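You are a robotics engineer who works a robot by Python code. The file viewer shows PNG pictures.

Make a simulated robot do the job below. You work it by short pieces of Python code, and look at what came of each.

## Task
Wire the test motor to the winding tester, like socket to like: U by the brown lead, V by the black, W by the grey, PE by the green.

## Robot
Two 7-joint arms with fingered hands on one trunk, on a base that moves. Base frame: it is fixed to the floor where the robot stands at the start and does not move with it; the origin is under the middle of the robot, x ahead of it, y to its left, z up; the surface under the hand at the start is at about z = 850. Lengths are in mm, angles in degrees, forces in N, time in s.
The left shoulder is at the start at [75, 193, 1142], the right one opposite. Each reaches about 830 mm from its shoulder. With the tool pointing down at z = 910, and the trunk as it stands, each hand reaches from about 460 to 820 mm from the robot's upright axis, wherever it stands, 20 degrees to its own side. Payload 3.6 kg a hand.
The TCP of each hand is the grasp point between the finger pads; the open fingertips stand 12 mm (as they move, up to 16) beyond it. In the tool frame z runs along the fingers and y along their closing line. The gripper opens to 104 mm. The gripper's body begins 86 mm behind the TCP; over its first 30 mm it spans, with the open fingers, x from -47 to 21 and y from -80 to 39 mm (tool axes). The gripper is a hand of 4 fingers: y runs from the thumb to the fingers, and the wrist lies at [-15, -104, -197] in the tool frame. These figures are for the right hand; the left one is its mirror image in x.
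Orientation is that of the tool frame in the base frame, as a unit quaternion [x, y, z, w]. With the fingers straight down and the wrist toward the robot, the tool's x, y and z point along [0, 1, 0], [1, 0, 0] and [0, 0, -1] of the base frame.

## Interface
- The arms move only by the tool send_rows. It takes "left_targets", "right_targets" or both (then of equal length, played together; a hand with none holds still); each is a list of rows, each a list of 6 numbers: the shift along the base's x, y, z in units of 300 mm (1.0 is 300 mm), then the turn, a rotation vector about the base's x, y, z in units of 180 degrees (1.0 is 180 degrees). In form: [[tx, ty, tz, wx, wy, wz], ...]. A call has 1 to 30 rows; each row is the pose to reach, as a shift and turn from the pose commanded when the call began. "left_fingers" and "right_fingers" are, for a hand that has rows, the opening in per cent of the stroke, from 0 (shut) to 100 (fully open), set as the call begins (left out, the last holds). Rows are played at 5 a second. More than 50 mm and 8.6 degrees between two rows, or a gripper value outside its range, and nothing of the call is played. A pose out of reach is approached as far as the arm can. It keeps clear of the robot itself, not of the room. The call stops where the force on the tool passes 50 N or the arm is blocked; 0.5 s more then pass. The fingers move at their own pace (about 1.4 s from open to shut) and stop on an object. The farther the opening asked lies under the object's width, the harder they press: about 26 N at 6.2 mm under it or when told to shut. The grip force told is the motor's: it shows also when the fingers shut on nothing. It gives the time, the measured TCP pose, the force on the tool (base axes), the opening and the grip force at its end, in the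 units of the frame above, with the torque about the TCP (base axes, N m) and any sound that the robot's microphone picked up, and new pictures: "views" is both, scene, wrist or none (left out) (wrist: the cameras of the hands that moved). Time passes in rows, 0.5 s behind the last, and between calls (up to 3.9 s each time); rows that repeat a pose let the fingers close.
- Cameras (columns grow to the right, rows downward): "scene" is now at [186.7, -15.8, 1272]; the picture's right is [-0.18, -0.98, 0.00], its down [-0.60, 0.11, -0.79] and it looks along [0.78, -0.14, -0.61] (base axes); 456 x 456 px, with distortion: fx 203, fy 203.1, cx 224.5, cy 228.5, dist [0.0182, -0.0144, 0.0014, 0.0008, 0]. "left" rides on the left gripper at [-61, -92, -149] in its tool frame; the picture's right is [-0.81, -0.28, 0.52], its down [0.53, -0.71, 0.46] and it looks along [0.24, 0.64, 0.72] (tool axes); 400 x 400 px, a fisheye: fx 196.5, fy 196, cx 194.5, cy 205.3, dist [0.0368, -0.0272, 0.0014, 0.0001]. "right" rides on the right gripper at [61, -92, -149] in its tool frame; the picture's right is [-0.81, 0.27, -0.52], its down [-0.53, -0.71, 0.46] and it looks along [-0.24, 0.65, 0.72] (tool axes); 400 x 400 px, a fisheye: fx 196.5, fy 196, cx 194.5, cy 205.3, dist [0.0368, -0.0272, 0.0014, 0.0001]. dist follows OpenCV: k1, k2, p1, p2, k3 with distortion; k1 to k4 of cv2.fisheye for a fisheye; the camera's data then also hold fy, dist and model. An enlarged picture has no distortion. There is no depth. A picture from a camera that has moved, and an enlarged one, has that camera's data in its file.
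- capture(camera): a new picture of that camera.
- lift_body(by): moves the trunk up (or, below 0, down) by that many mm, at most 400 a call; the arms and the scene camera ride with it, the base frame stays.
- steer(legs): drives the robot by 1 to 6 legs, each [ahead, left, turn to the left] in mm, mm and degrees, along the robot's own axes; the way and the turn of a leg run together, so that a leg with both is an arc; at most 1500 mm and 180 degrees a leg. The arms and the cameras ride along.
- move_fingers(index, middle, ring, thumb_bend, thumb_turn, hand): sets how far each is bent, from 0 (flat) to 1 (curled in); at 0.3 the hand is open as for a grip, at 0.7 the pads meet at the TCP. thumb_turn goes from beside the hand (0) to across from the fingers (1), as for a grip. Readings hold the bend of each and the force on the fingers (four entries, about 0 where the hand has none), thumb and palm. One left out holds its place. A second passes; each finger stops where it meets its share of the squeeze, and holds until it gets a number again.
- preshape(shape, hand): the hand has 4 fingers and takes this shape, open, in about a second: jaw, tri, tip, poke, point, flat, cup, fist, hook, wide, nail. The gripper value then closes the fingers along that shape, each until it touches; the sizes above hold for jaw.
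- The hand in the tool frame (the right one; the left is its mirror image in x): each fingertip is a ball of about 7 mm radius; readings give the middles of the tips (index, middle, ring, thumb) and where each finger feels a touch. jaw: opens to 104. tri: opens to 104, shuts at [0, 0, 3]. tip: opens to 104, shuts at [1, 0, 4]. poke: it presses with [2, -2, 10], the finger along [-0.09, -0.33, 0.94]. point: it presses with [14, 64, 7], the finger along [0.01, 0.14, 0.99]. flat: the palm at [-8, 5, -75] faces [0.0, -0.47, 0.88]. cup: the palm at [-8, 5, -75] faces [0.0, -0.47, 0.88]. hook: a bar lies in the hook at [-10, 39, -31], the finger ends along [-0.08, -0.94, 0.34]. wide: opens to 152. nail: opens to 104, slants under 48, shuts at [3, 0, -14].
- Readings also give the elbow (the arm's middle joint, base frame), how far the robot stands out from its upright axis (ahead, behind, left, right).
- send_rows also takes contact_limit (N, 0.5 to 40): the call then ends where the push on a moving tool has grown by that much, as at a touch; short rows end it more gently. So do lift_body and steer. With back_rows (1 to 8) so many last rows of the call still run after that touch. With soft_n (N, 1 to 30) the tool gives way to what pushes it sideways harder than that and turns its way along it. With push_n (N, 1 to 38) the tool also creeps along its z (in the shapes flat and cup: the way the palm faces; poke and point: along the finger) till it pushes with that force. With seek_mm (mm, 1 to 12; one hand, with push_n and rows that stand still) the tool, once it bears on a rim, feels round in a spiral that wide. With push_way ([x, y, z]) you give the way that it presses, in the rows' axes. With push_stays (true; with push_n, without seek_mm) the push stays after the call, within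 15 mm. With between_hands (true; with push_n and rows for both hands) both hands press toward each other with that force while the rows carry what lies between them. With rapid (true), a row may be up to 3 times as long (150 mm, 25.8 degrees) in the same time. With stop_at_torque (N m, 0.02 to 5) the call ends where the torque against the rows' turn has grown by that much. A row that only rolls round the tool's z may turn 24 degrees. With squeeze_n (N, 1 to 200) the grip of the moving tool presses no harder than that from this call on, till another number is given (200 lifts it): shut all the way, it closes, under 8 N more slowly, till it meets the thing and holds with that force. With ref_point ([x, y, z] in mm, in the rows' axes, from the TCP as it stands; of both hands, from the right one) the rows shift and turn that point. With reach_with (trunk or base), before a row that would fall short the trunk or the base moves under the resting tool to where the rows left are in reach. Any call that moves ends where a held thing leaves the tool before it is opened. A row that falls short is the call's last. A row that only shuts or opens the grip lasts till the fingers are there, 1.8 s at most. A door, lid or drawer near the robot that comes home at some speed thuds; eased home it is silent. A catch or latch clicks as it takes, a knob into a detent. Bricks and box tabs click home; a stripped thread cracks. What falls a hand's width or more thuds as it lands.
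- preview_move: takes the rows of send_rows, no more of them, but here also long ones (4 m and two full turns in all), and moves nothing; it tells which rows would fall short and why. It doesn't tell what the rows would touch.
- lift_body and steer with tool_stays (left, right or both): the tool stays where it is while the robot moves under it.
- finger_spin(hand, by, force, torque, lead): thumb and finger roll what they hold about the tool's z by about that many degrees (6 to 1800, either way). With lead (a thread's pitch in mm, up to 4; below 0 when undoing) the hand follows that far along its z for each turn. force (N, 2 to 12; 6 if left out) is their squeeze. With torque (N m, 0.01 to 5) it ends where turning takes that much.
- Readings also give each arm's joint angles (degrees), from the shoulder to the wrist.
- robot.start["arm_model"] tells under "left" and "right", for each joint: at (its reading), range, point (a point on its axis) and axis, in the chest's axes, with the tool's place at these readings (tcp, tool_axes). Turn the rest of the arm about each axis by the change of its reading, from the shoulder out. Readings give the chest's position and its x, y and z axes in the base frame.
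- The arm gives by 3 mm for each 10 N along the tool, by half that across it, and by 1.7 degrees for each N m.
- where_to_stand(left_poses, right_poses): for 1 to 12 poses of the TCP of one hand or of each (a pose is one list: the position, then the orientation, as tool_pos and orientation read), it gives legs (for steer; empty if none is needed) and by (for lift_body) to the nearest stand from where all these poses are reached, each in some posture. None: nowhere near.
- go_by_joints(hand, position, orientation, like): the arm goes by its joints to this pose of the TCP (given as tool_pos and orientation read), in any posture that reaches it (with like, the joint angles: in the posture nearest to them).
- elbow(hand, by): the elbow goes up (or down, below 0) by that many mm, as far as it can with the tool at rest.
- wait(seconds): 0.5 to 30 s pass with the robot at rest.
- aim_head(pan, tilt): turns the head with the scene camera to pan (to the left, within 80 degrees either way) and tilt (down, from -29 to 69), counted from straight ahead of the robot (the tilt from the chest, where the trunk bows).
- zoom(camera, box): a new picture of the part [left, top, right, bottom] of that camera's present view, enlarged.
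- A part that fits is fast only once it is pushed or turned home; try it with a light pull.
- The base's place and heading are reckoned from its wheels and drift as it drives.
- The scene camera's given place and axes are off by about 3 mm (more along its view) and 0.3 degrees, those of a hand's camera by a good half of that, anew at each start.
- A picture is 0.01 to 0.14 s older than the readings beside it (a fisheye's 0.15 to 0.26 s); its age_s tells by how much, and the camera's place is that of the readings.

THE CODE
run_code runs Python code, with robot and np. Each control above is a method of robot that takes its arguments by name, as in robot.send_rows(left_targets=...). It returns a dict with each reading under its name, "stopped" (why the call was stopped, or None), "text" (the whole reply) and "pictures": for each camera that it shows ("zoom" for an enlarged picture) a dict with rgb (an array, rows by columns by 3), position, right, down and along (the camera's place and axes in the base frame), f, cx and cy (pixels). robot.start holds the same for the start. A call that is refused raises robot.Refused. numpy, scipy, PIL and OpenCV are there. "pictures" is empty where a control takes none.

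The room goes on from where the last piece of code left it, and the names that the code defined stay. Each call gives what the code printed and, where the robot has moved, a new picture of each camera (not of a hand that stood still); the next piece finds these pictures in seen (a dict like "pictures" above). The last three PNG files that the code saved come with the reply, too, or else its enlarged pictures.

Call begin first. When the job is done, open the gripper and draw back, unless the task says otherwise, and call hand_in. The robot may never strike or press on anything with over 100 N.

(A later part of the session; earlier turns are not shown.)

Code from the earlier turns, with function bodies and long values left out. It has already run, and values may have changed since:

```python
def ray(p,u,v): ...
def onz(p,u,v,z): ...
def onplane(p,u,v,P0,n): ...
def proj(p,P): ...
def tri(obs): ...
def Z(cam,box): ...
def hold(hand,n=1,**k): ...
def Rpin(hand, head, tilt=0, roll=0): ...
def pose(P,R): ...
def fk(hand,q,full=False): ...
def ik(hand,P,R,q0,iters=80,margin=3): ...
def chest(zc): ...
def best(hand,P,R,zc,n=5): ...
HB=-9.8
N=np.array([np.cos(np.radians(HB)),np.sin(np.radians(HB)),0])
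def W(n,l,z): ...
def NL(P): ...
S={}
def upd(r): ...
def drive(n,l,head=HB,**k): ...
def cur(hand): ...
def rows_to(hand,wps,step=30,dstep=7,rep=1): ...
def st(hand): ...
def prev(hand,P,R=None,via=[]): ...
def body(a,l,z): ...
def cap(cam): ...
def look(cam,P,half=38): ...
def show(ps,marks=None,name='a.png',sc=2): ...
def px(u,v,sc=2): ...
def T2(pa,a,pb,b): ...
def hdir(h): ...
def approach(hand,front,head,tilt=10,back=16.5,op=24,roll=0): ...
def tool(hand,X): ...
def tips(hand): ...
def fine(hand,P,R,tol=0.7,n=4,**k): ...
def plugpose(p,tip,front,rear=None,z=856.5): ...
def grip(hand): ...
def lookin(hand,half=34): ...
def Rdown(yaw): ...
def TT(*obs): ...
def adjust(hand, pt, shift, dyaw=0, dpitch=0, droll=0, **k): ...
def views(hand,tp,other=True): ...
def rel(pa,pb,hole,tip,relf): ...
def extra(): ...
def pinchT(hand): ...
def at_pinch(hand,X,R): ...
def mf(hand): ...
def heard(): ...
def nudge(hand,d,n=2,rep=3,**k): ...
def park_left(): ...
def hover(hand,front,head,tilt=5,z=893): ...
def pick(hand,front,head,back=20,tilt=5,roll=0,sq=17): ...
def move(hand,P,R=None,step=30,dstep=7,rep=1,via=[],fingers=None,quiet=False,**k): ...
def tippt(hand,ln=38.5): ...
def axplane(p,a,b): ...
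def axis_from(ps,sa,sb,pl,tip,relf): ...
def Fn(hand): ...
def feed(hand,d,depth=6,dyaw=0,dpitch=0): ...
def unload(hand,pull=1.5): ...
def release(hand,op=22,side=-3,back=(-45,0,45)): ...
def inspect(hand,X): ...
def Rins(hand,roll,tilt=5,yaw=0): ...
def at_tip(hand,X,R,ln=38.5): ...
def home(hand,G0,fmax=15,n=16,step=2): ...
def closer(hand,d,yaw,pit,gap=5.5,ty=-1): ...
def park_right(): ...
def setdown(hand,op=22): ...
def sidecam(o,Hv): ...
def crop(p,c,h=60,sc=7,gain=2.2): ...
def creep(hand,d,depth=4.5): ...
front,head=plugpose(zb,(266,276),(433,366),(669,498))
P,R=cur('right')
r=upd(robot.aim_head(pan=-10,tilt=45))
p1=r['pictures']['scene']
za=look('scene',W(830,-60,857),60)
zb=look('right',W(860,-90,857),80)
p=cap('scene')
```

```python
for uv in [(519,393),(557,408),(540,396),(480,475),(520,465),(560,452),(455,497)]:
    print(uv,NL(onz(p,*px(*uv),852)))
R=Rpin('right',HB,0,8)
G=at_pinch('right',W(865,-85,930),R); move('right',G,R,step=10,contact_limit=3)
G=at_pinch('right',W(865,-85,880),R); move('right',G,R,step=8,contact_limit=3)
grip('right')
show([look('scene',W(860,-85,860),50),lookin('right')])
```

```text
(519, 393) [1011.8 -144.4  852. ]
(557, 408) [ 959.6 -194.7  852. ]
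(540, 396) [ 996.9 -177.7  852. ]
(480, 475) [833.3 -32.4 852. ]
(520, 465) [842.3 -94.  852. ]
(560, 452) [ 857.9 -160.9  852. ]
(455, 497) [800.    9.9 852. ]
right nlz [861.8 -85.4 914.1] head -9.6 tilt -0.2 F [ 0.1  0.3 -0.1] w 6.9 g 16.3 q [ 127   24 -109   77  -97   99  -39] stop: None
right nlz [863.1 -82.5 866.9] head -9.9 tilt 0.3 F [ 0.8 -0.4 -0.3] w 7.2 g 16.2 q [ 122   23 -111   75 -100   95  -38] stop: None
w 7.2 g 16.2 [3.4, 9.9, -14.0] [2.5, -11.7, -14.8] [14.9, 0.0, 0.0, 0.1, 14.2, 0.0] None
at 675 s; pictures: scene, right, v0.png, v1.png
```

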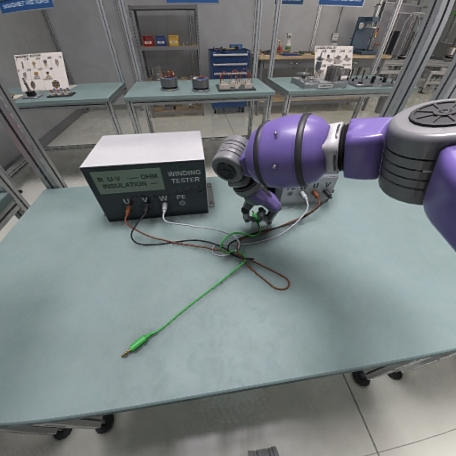

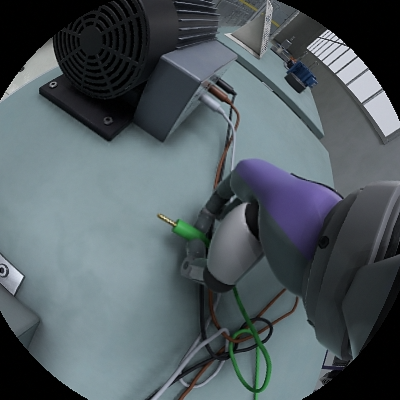

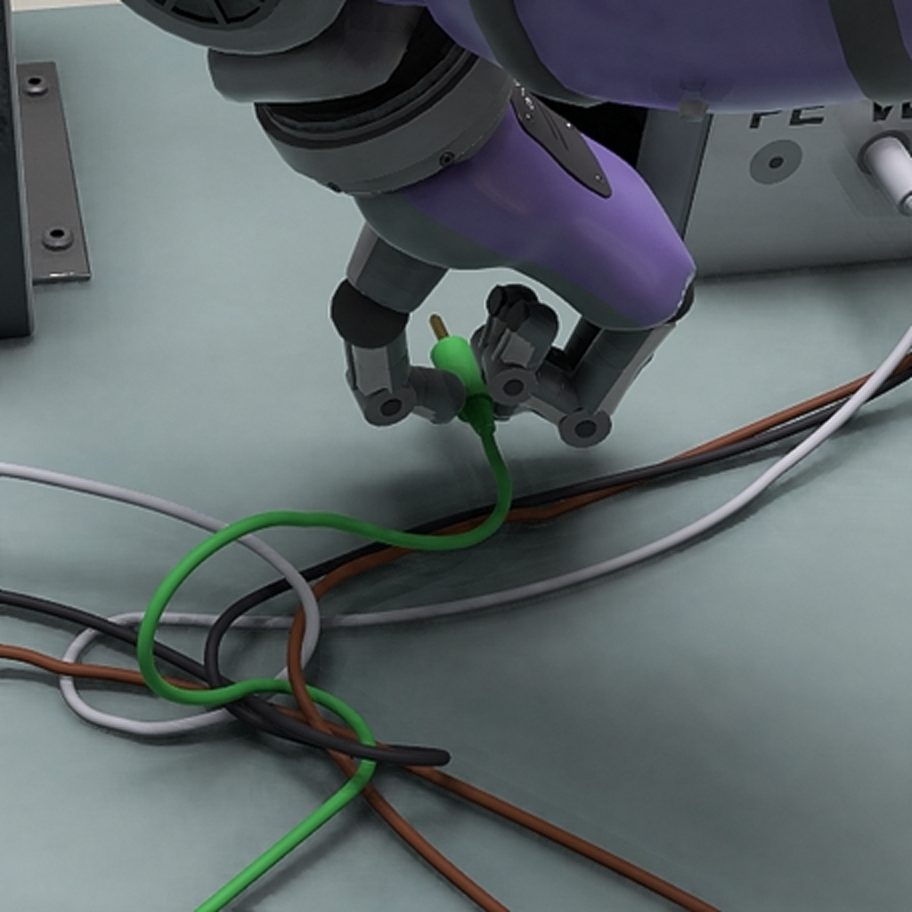

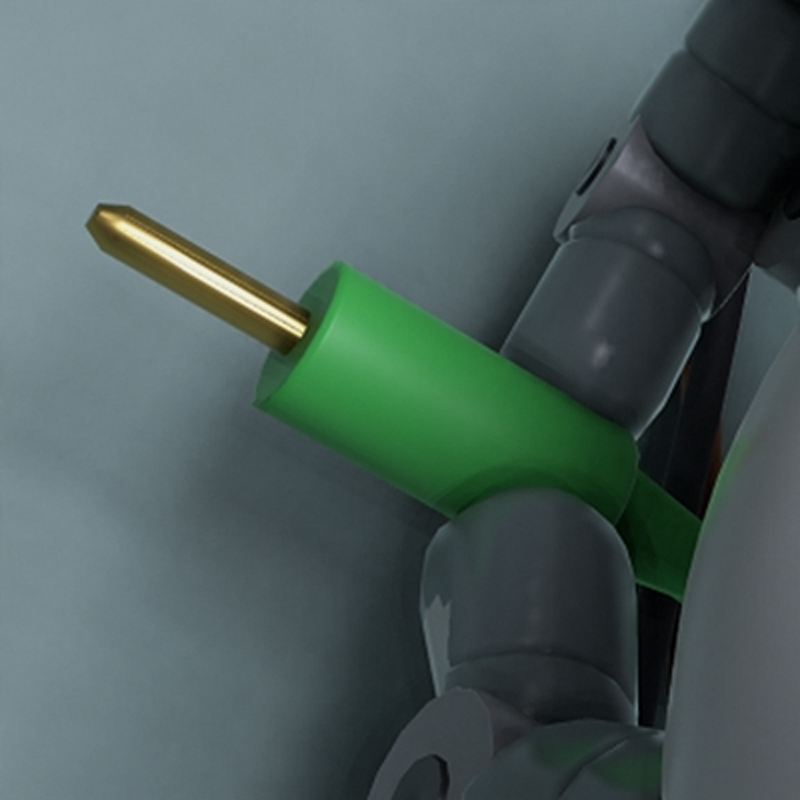

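```python
R=Rpin('right',HB,0,2)
G=at_pinch('right',W(880,-72,877),R); move('right',G,R,step=6,contact_limit=3)
X=setdown('right'); print(NL(X))
zs=look('scene',X,50); zr=look('right',X,45); show([zs,zr])
```

```text
right nlz [878.  -72.7 862. ] head -10.0 tilt 0.2 F [-0.4 -0.3  0. ] w 7.2 g 15.7 q [ 121   16 -113   67 -102   97  -39] stop: None
right nlz [877.3 -72.8 843.6] head -10.0 tilt 0.2 F [0.2 0.3 0. ] w 7.3 g 16.5 q [ 119   15 -113   65 -103   96  -39] stop: stopped in row 14 (right hand): the force on the tool changed by as much as was asked; the commanded pose now lies on the row's line, as far along as the tool got
[879.8 -72.7 858.4]
at 683 s; pictures: scene, right, v0.png, v1.png
```

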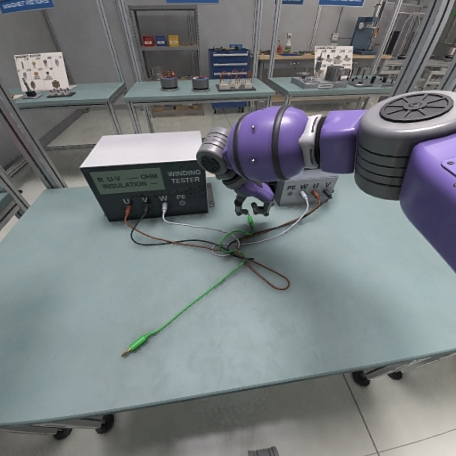

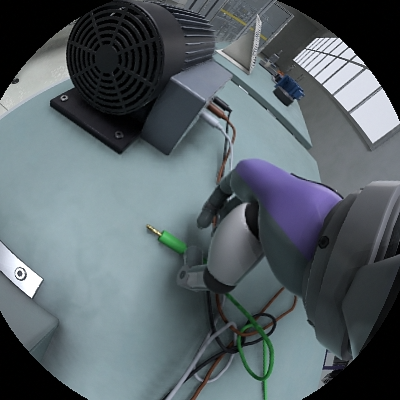

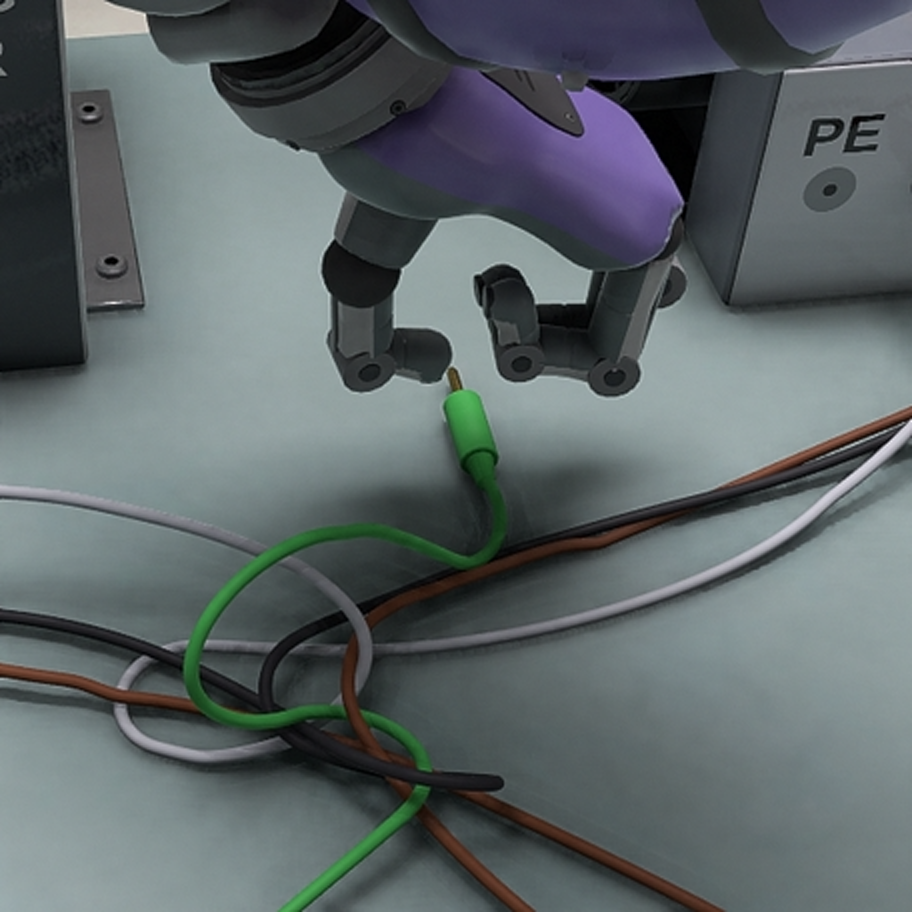

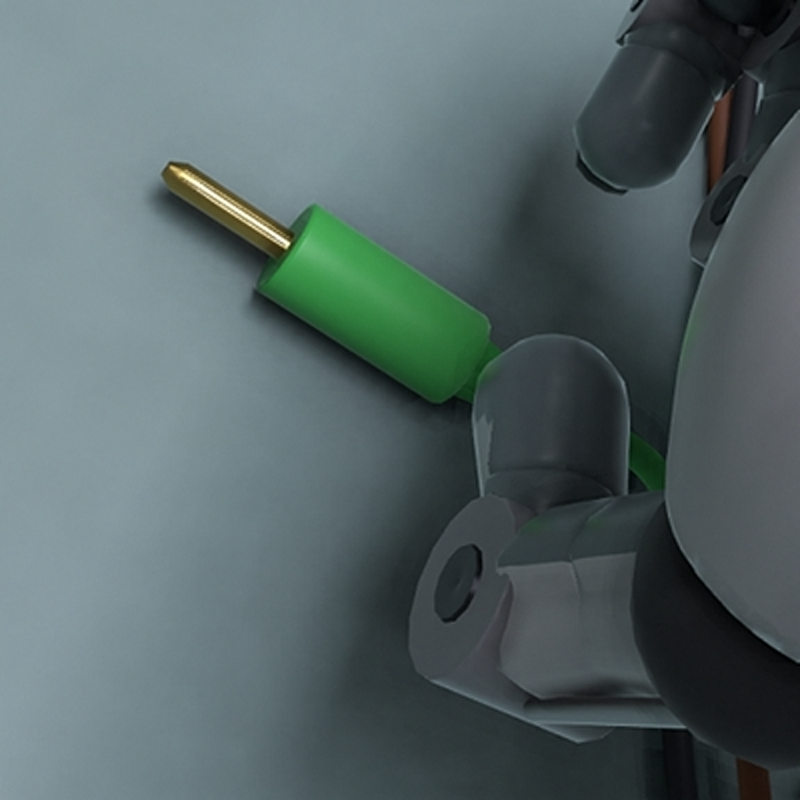

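```python
f,h=plugpose(zr,(170,172),(288,248),(465,360))
park_right()
r=drive(285,-270,contact_limit=4)
zs=look('scene',f,40); show([cap('scene'),zs])
```

```text
front [901.1 -79.6 856.5] head -12.5 pin 17.7 barrel 27.7
right nlz [ 755.9 -292.2 1090. ] head 80.2 tilt -0.2 F [0.4 0.1 0. ] w 22.8 g 0.1 q [ 154   85 -102  112  -96   76 -153] stop: None
drive -> [ 292.9 -267.3] -9.9 None
at 695 s; pictures: scene, right, left, v0.png, v1.png
```

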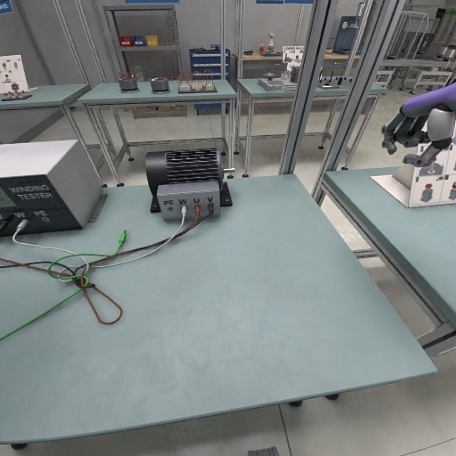

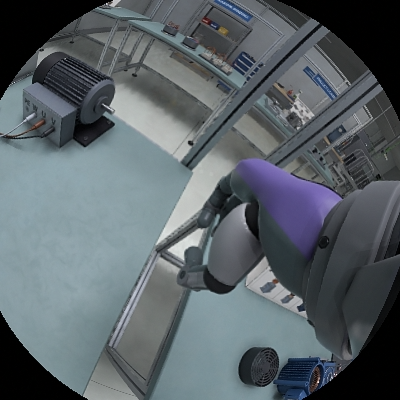

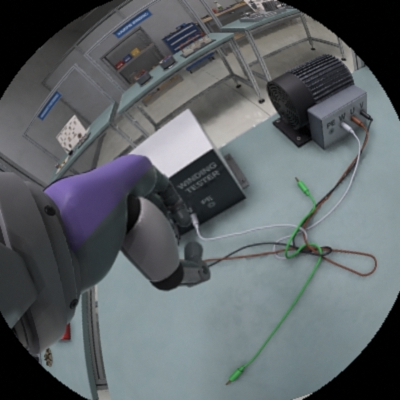

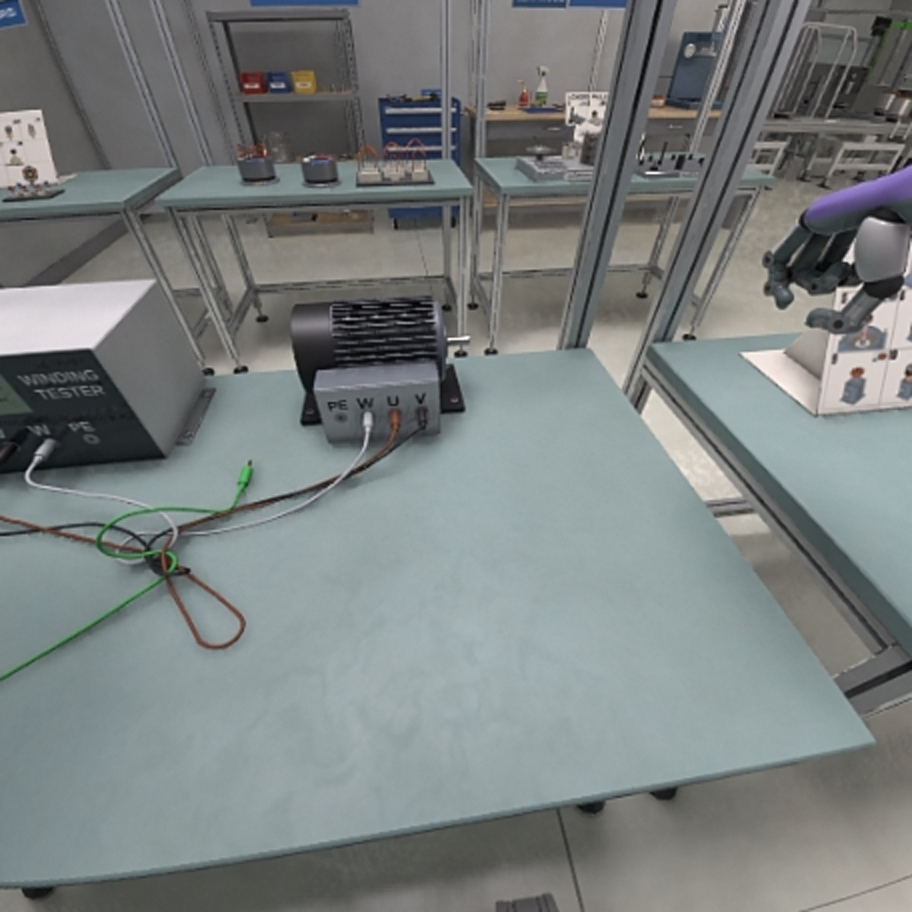

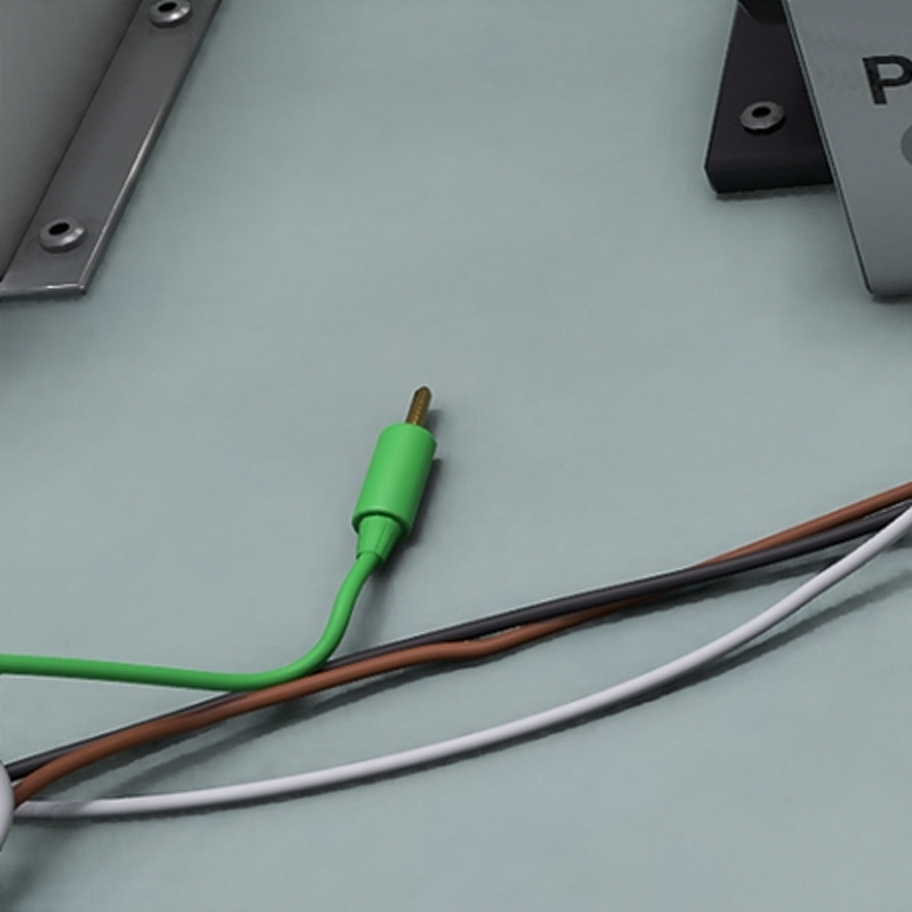

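```python
f,h=plugpose(zs,(424,389),(412,440),(380,522))
r=drive(285,-335,contact_limit=4)
zs=look('scene',f,40); show([zs])
st('left')
```

```text
front [907.3 -67.5 856.5] head -13.5 pin 18.1 barrel 27.1
drive -> [ 290.3 -331.6] -10.0 None
left nlz [ 769.1   42.3 1088.4] head -100.0 tilt -0.0 F [ 0.3 -0.8 -0.3] w 20.2 g 0.0 q [142  84 -90 111  83 -77  28] stop: None
at 697 s; pictures: scene, right, left, v0.png
```

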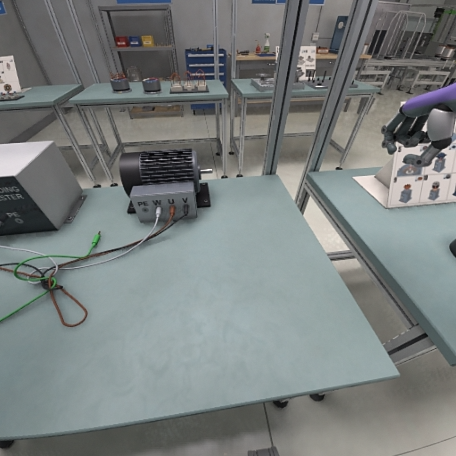

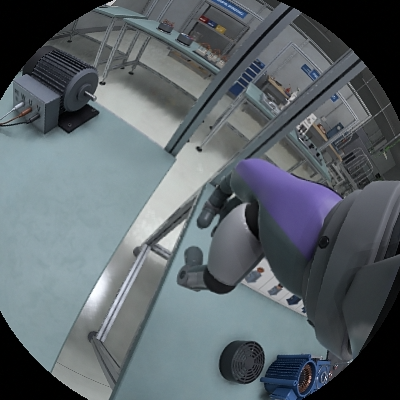

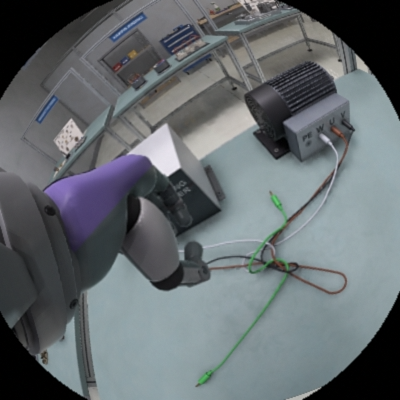

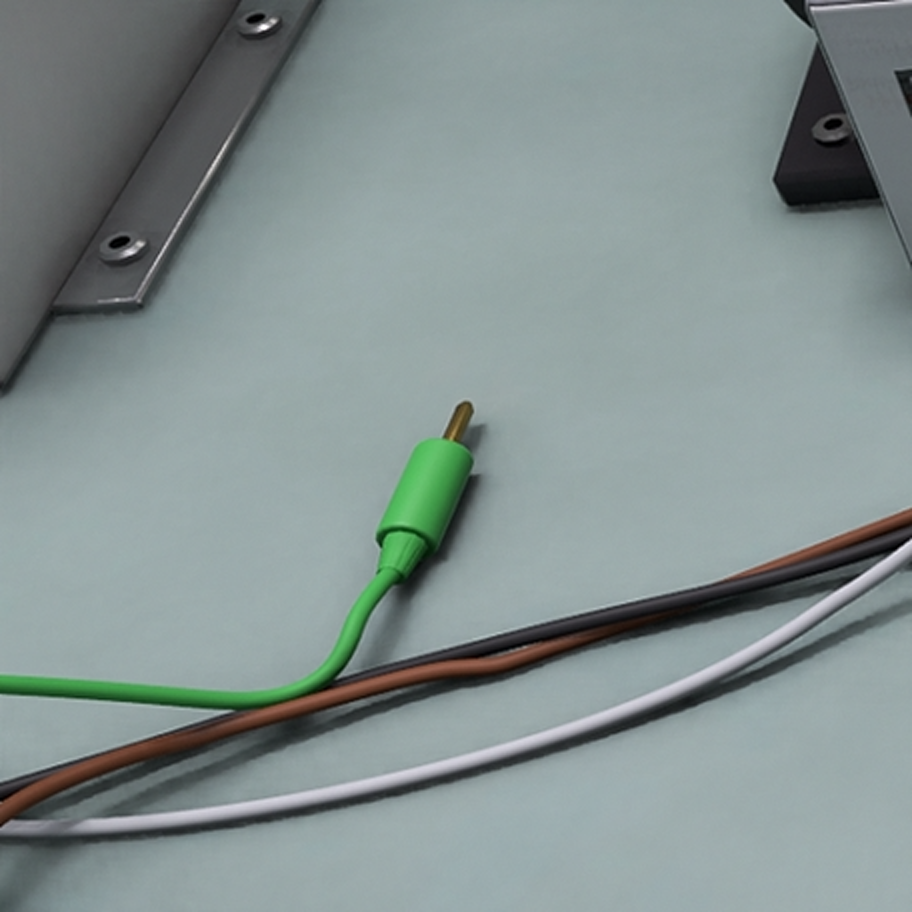

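```python
f,h=plugpose(zs,(467,403),(448,454),(404,538))
move('left',W(820,-50,1000),Rpin('left',h,5),dstep=6,fingers=22)
zb=hover('left',f,h,5); show([zb])
```

```text
front [908.3 -65.  856.5] head -14.2 pin 17.8 barrel 27.5
left nlz [818.8 -48.1 999.8] head -13.8 tilt 5.1 F [ 0.5 -0.3  0.1] w 22.2 g 0.1 q [ 138   46 -108  102   74 -108  138] stop: None
left nlz [886.3 -62.5 891.8] head -14.5 tilt 5.2 F [ 0.  -0.8  0.8] w 22.2 g 0.1 q [ 126   34 -114   81   69  -94  136] stop: None
at 702 s; pictures: scene, left, v0.png
```

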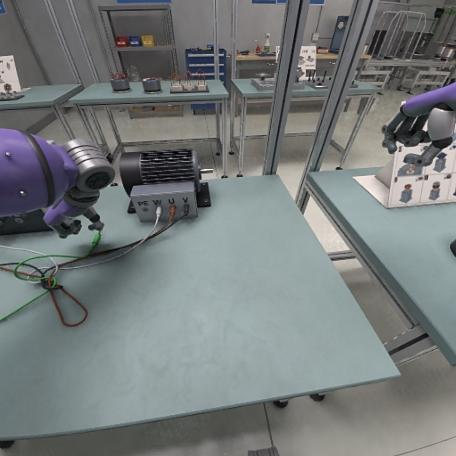

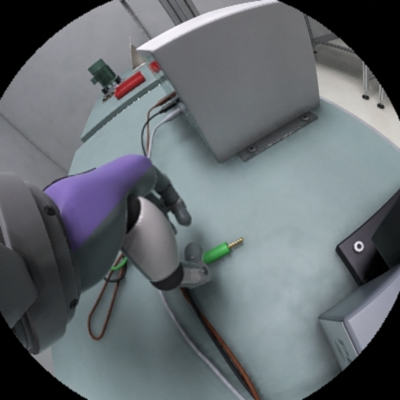

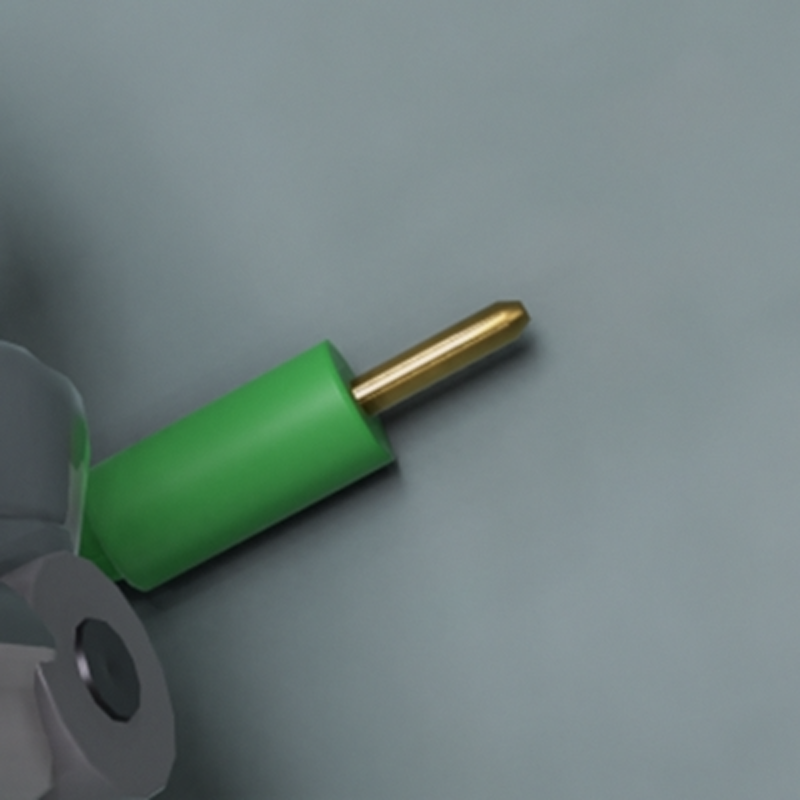

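```python
f,h=plugpose(zb,(526,309),(362,399),(118,528))
pick('left',f,h,back=19.5,tilt=5)
```

```text
front [905.7 -66.9 856.5] head -13.1 pin 17.9 barrel 27.4
left nlz [885.5 -65.2 846.3] head -13.2 tilt 5.0 F [-0.3 -0.4 -0.2] w 22.2 g 0.1 q [ 120   31 -114   77   66  -91  138] stop: None
down [array([887.8, -44.6, 857.7]), array([886.4, -83.5, 857.9])] [1.2, 0.0, 0.0, 0.1, 1.7, 0.0]
w 8.9 g 5.4 [-4.1, 10.0, -14.5] [-2.5, -13.0, -15.3] [8.0, 0.0, 0.0, 0.1, 5.7, 0.0] None
w 8.2 g 4.7 [-2.9, 10.4, -13.0] [-2.5, -13.0, -15.3] [4.7, 0.1, 0.0, 0.0, 4.5, 0.0] None
w 6.3 g 17.1 [-5.3, 8.9, -13.4] [-2.5, -12.6, -15.5] [15.9, 0.0, 0.0, 0.0, 15.8, 0.0] None
at 714 s; pictures: scene, left, v0.png, v1.png
```

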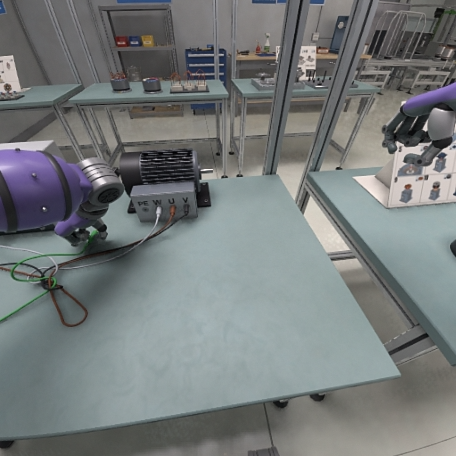

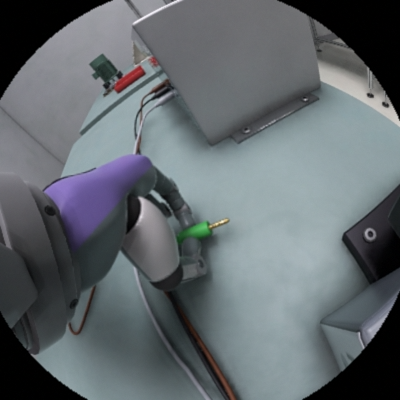

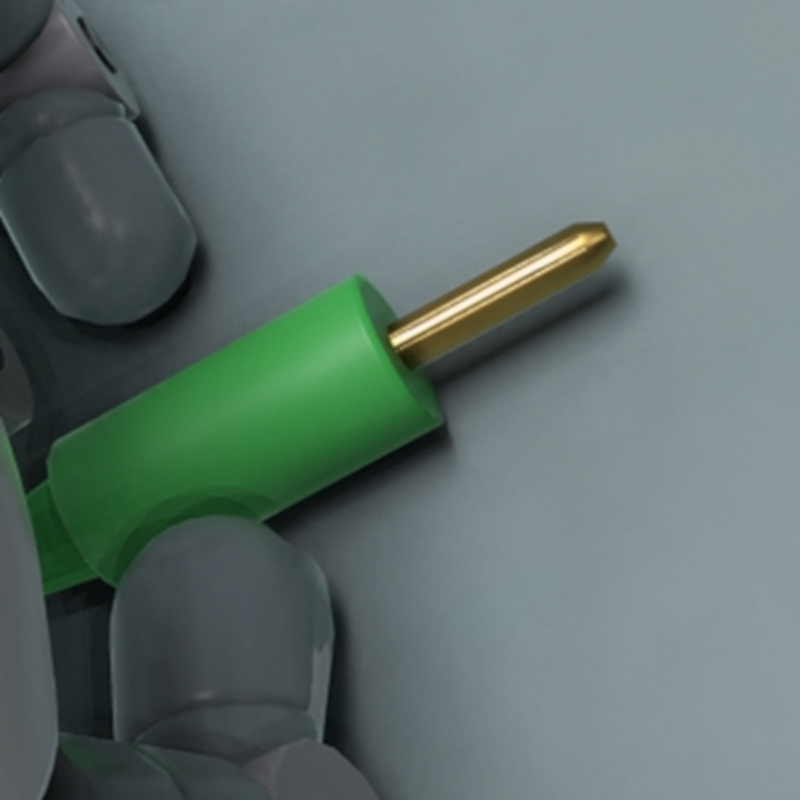

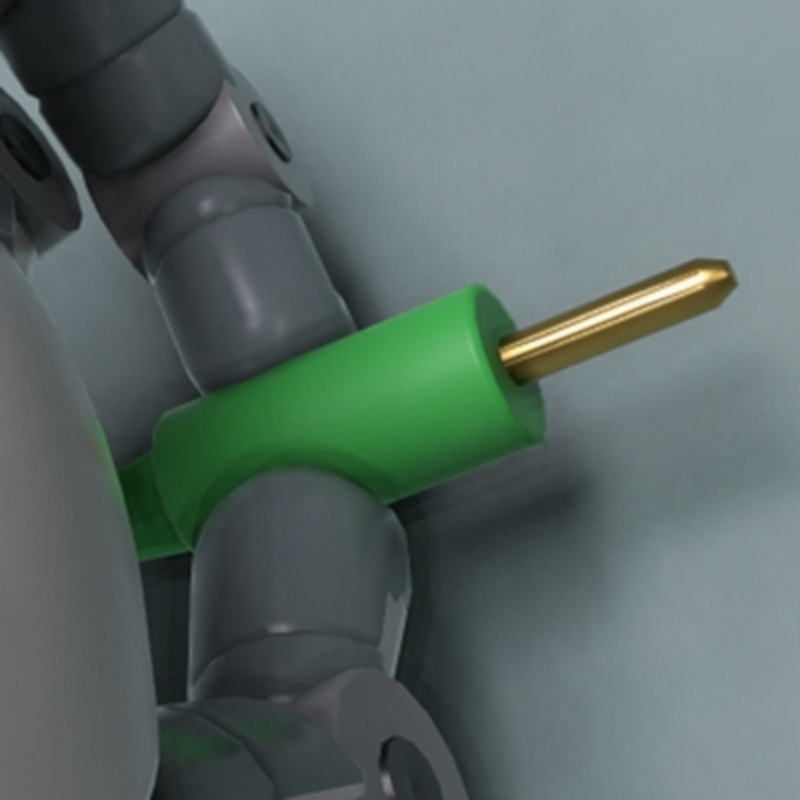

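```python
zs=look('scene',W(948,-180,898),38); show([zs])
P,R=cur('left'); print(NL(P))
```

```text
[887.2 -62.1 856.9]
at 714 s; pictures: v0.png
```

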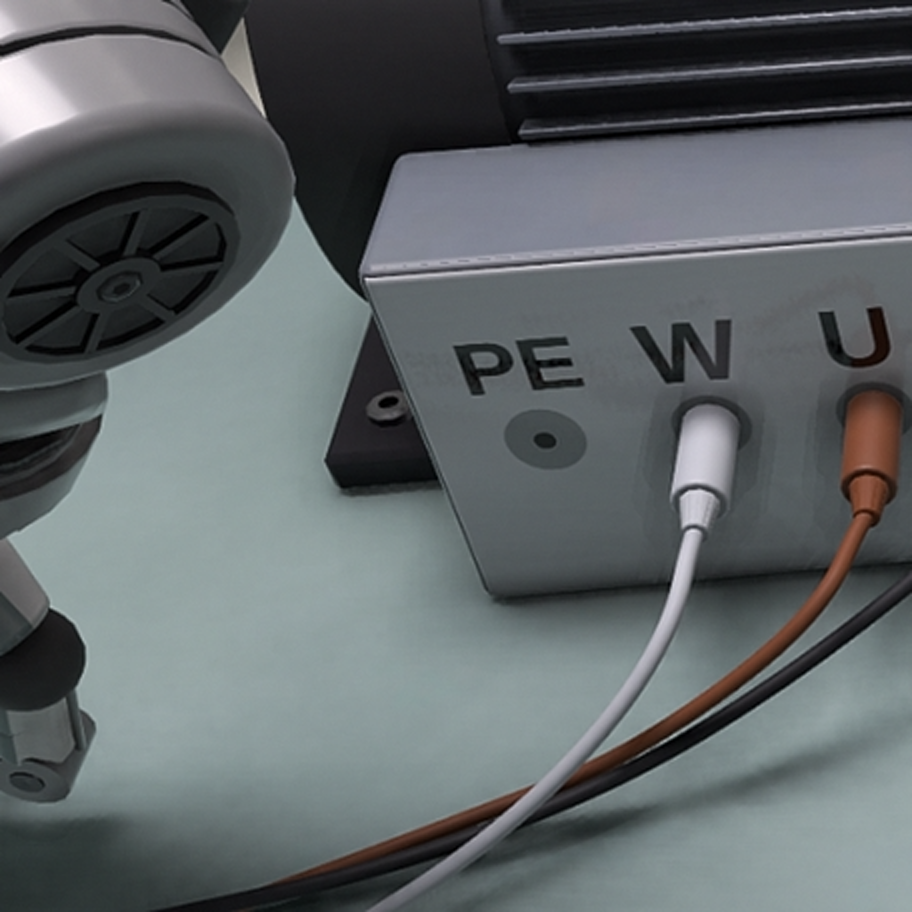

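```python
Hv=onz(zs,*px(545,441),899.3); print(NL(Hv))
P,R0=cur('left'); R=Rins('left',-17,yaw=0)
G=at_tip('left',Hv+W(-22,0,3),R)
move('left',G+W(-14,4,28),R,via=[(P+W(-8,0,55),R0)],step=10,contact_limit=3)
if not S['stopped']: move('left',G,R,step=6,contact_limit=3)
grip('left')
hl=NL(Hv)[1]
move('right',W(880,hl-268,960),Rdown(HB+30),via=[(W(800,hl-400,1060),Rdown(HB+20))],dstep=6,fingers=10)
tp=Hv-N*10; zs,zw,zl=views('left',tp)
```

```text
[ 946.5 -200.6  899.3]
left nlz [ 869.  -199.2  917.1] head -8.3 tilt 4.5 F [ 0.   0.3 -0.2] w 6.4 g 17.3 q [ 124   26 -101   82   81  -96  147] stop: None
left nlz [ 885.9 -204.1  888. ] head -8.2 tilt 5.1 F [-0.5  0.9  0.2] w 6.3 g 17.2 q [ 122   23 -103   76   80  -92  146] stop: None
w 6.3 g 17.2 [-5.3, 8.9, -13.4] [-5.0, -13.5, -14.5] [15.7, 0.0, 0.0, 0.1, 15.2, 0.0] None
right nlz [ 880.4 -469.1  961.3] head 110.2 tilt -0.2 F [-0.2 -0.3  0.5] w 10.6 g 0.0 q [ 131   46 -104   97  -98   49 -154] stop: None
at 727 s; pictures: scene, right, left, v0.png, v1.png, v2.png
```

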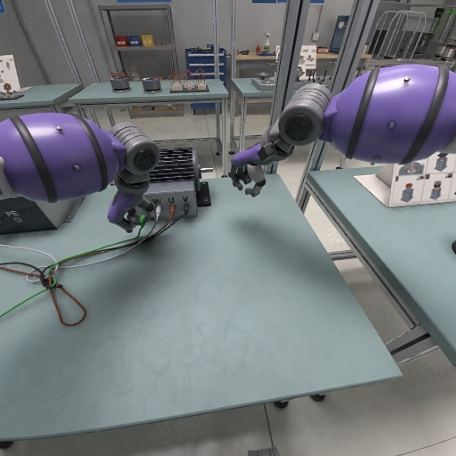

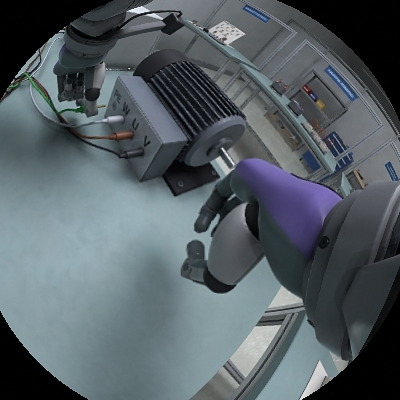

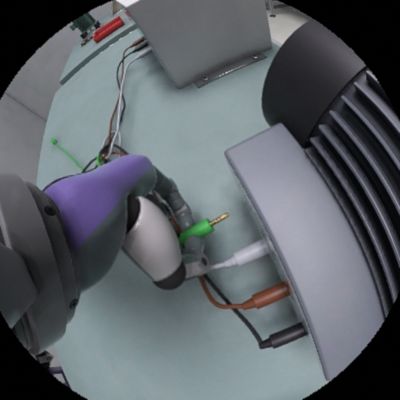

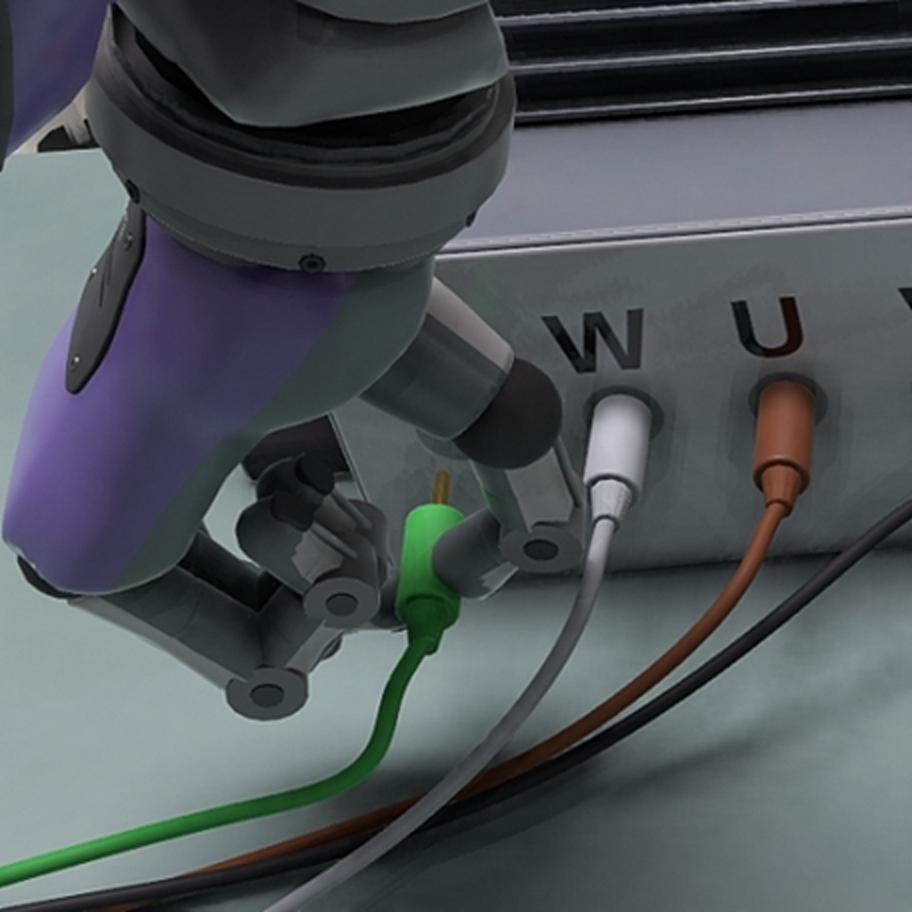

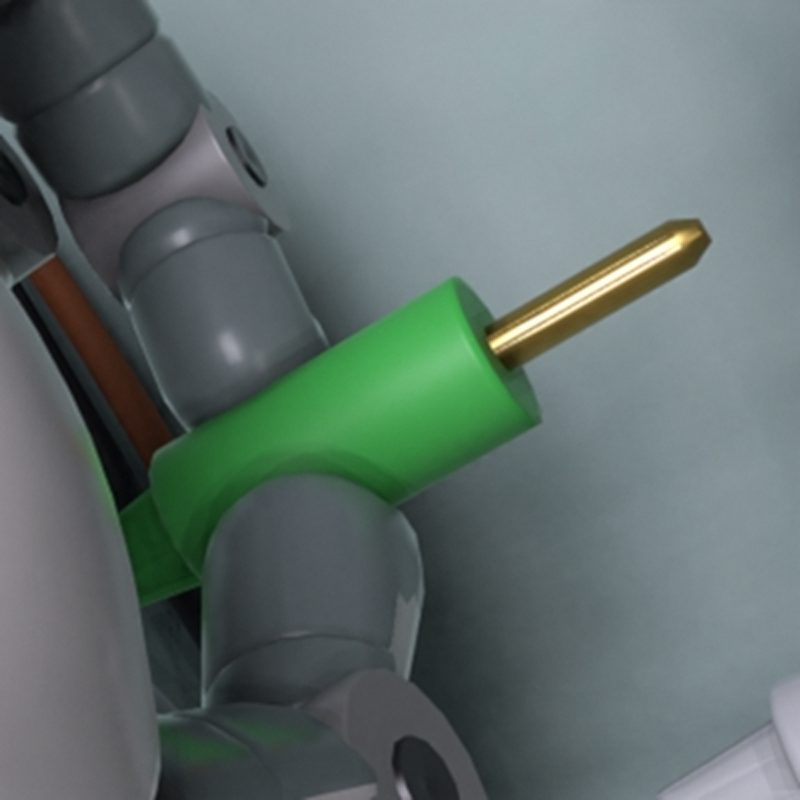

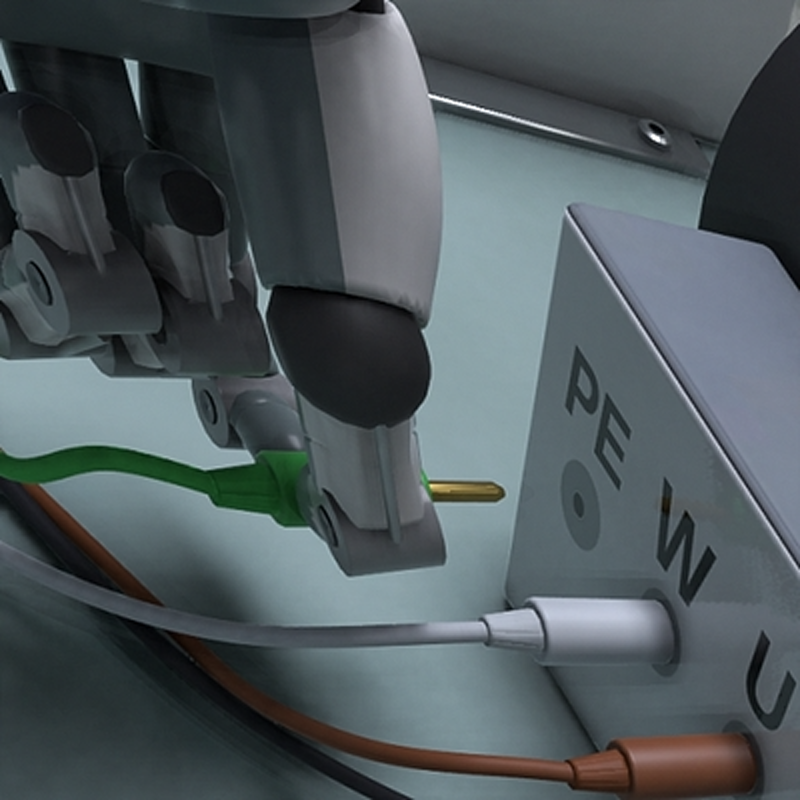

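```python
hs=tuple((proj(zs,Hv)+0.5)*2-0.5); print(hs)
d,yaw,pit=rel(zs,zl,[hs,(579,504)],[(444,471),(504,492)],[(423,645),(212,485)])
closer('left',d,yaw,pit)
zs,zw,zl=views('left',tp)
```

```text
(np.float64(457.171499955134), np.float64(431.73864575938205))
hole [ 951.1 -199.3  894.8] hole-tip [17.3 -0.7 -1.9] yaw 0.7 pitch 1.5 len 57.4 [0.8, 0.8] [1.1, 1.1] [0.6, 0.6]
left nlz [ 898.1 -206.1  886. ] head -9.4 tilt 4.1 F [-1.1  0.5 -1.2] w 5.9 g 17.4 q [ 122   21 -103   70   80  -92  141] stop: None
w 5.9 g 17.4 [-5.3, 8.9, -13.4] [-4.9, -13.0, -15.3] [15.8, 0.0, 0.1, 0.0, 15.0, 0.1] None
at 729 s; pictures: scene, left, v0.png, v1.png, v2.png
```

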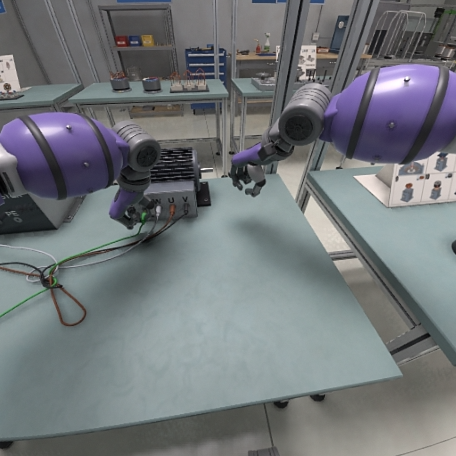

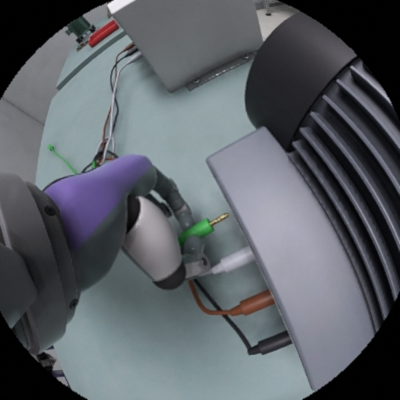

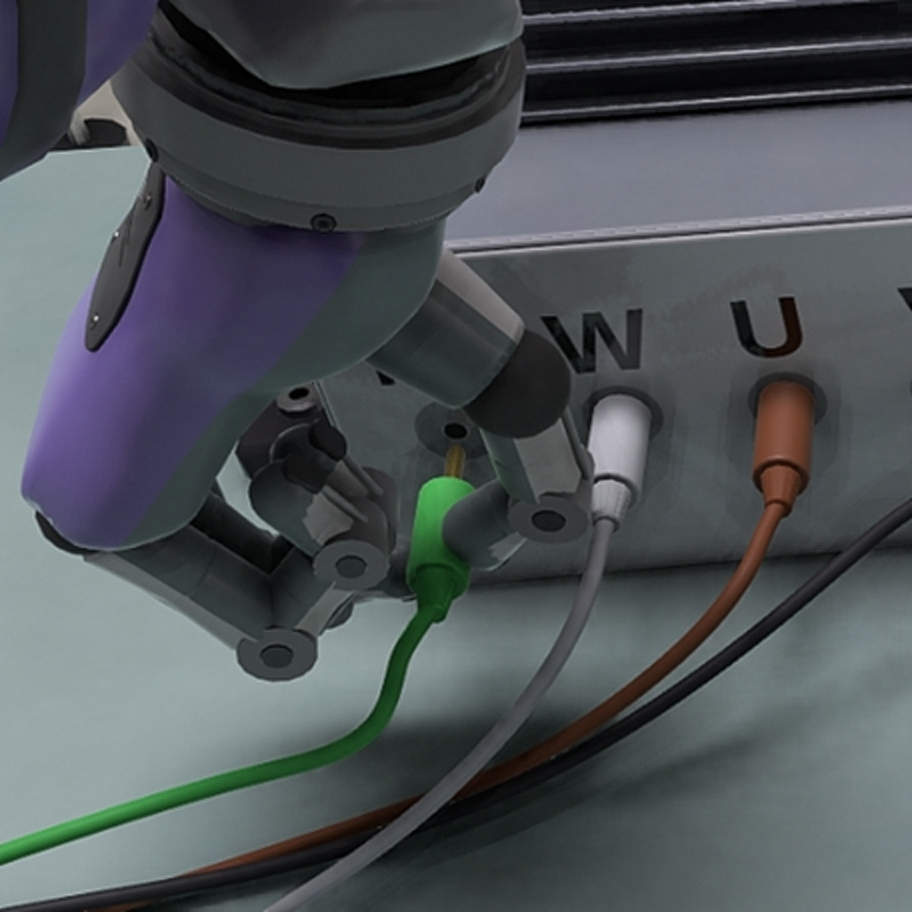

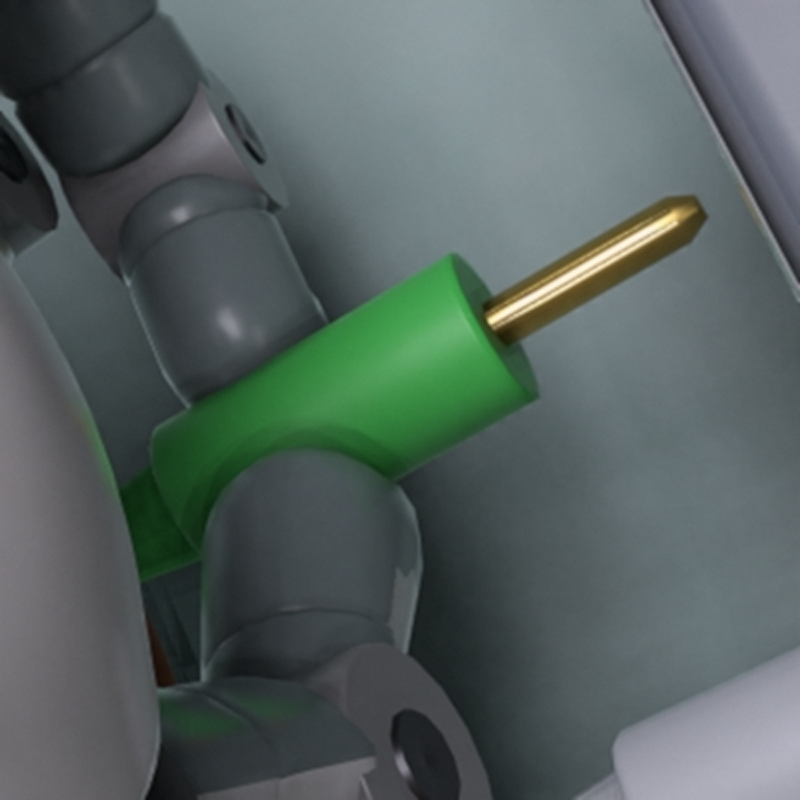

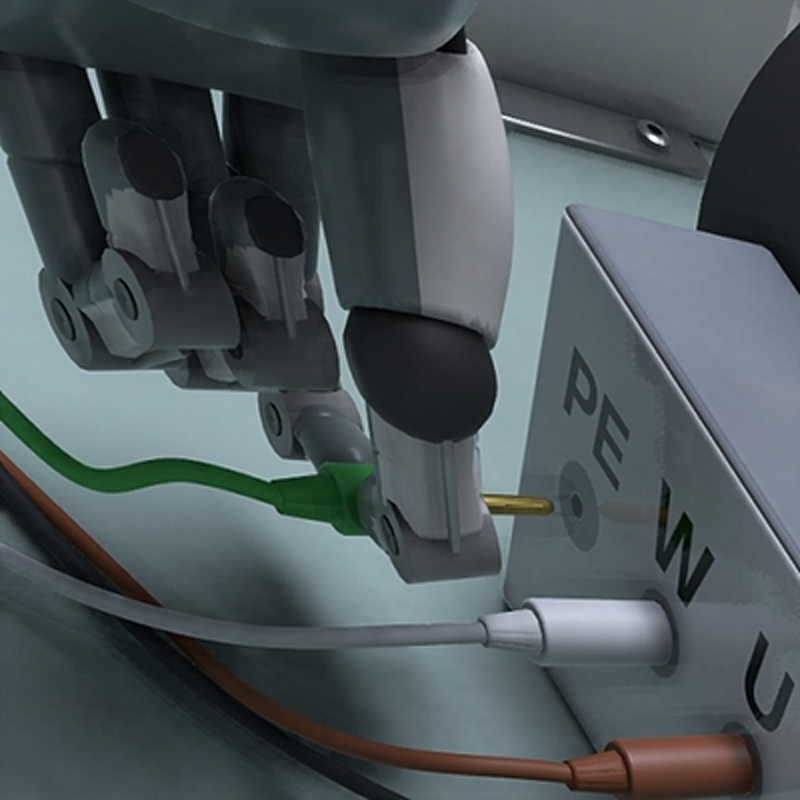

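```python
d,yaw,pit=rel(zs,zl,[(455,430),(577,505)],[(456,447),(554,507)],[(434,614),(276,497)])
G0=creep('left',d)
zs,zw,zl=views('left',tp)
```

```text
hole [ 951.2 -199.1  894.7] hole-tip [5.9 0.6 0.4] yaw 0.6 pitch 0.3 len 58.0 [1.3, 1.3] [1.2, 1.2] [0.8, 0.8]
tcp [ 900.9 -203.5  884.8] F [ 0.6 -0.7  0.5] w 5.9 ff [15.8, 0.1, 0.0, 0.1, 15.0, 0.1] [] 
tcp [ 901.1 -205.8  887.1] F [-0.2  0.8 -0.5] w 5.9 ff [15.8, 0.0, 0.0, 0.1, 15.1, 0.0] [] 
tcp [ 901.8 -205.1  885.2] F [-0.5  0.4 -0.1] w 5.8 ff [16.2, 0.1, 0.0, 0.1, 15.4, 0.2] [] 
tcp [ 905.2 -205.9  887.3] F [-0.1  1.  -0.1] w 5.8 ff [16.5, 0.0, 0.0, 0.0, 15.5, 0.0] [] 
tcp [ 906.6 -205.5  886.6] F [-0.1  0.6  0. ] w 5.8 ff [16.5, 0.0, 0.0, 0.0, 15.4, 0.0] [] 
tcp [ 907.7 -207.1  887.1] F [-0.6  1.4 -0.5] w 5.8 ff [17.0, 0.1, 0.0, 0.0, 15.1, 0.1] [] 
tcp [ 909.3 -205.5  886.1] F [-1.5  1.1  0.1] w 5.8 ff [16.7, 0.0, 0.0, 0.1, 15.2, 0.1] []
at 736 s; pictures: scene, left, v0.png, v1.png, v2.png
```

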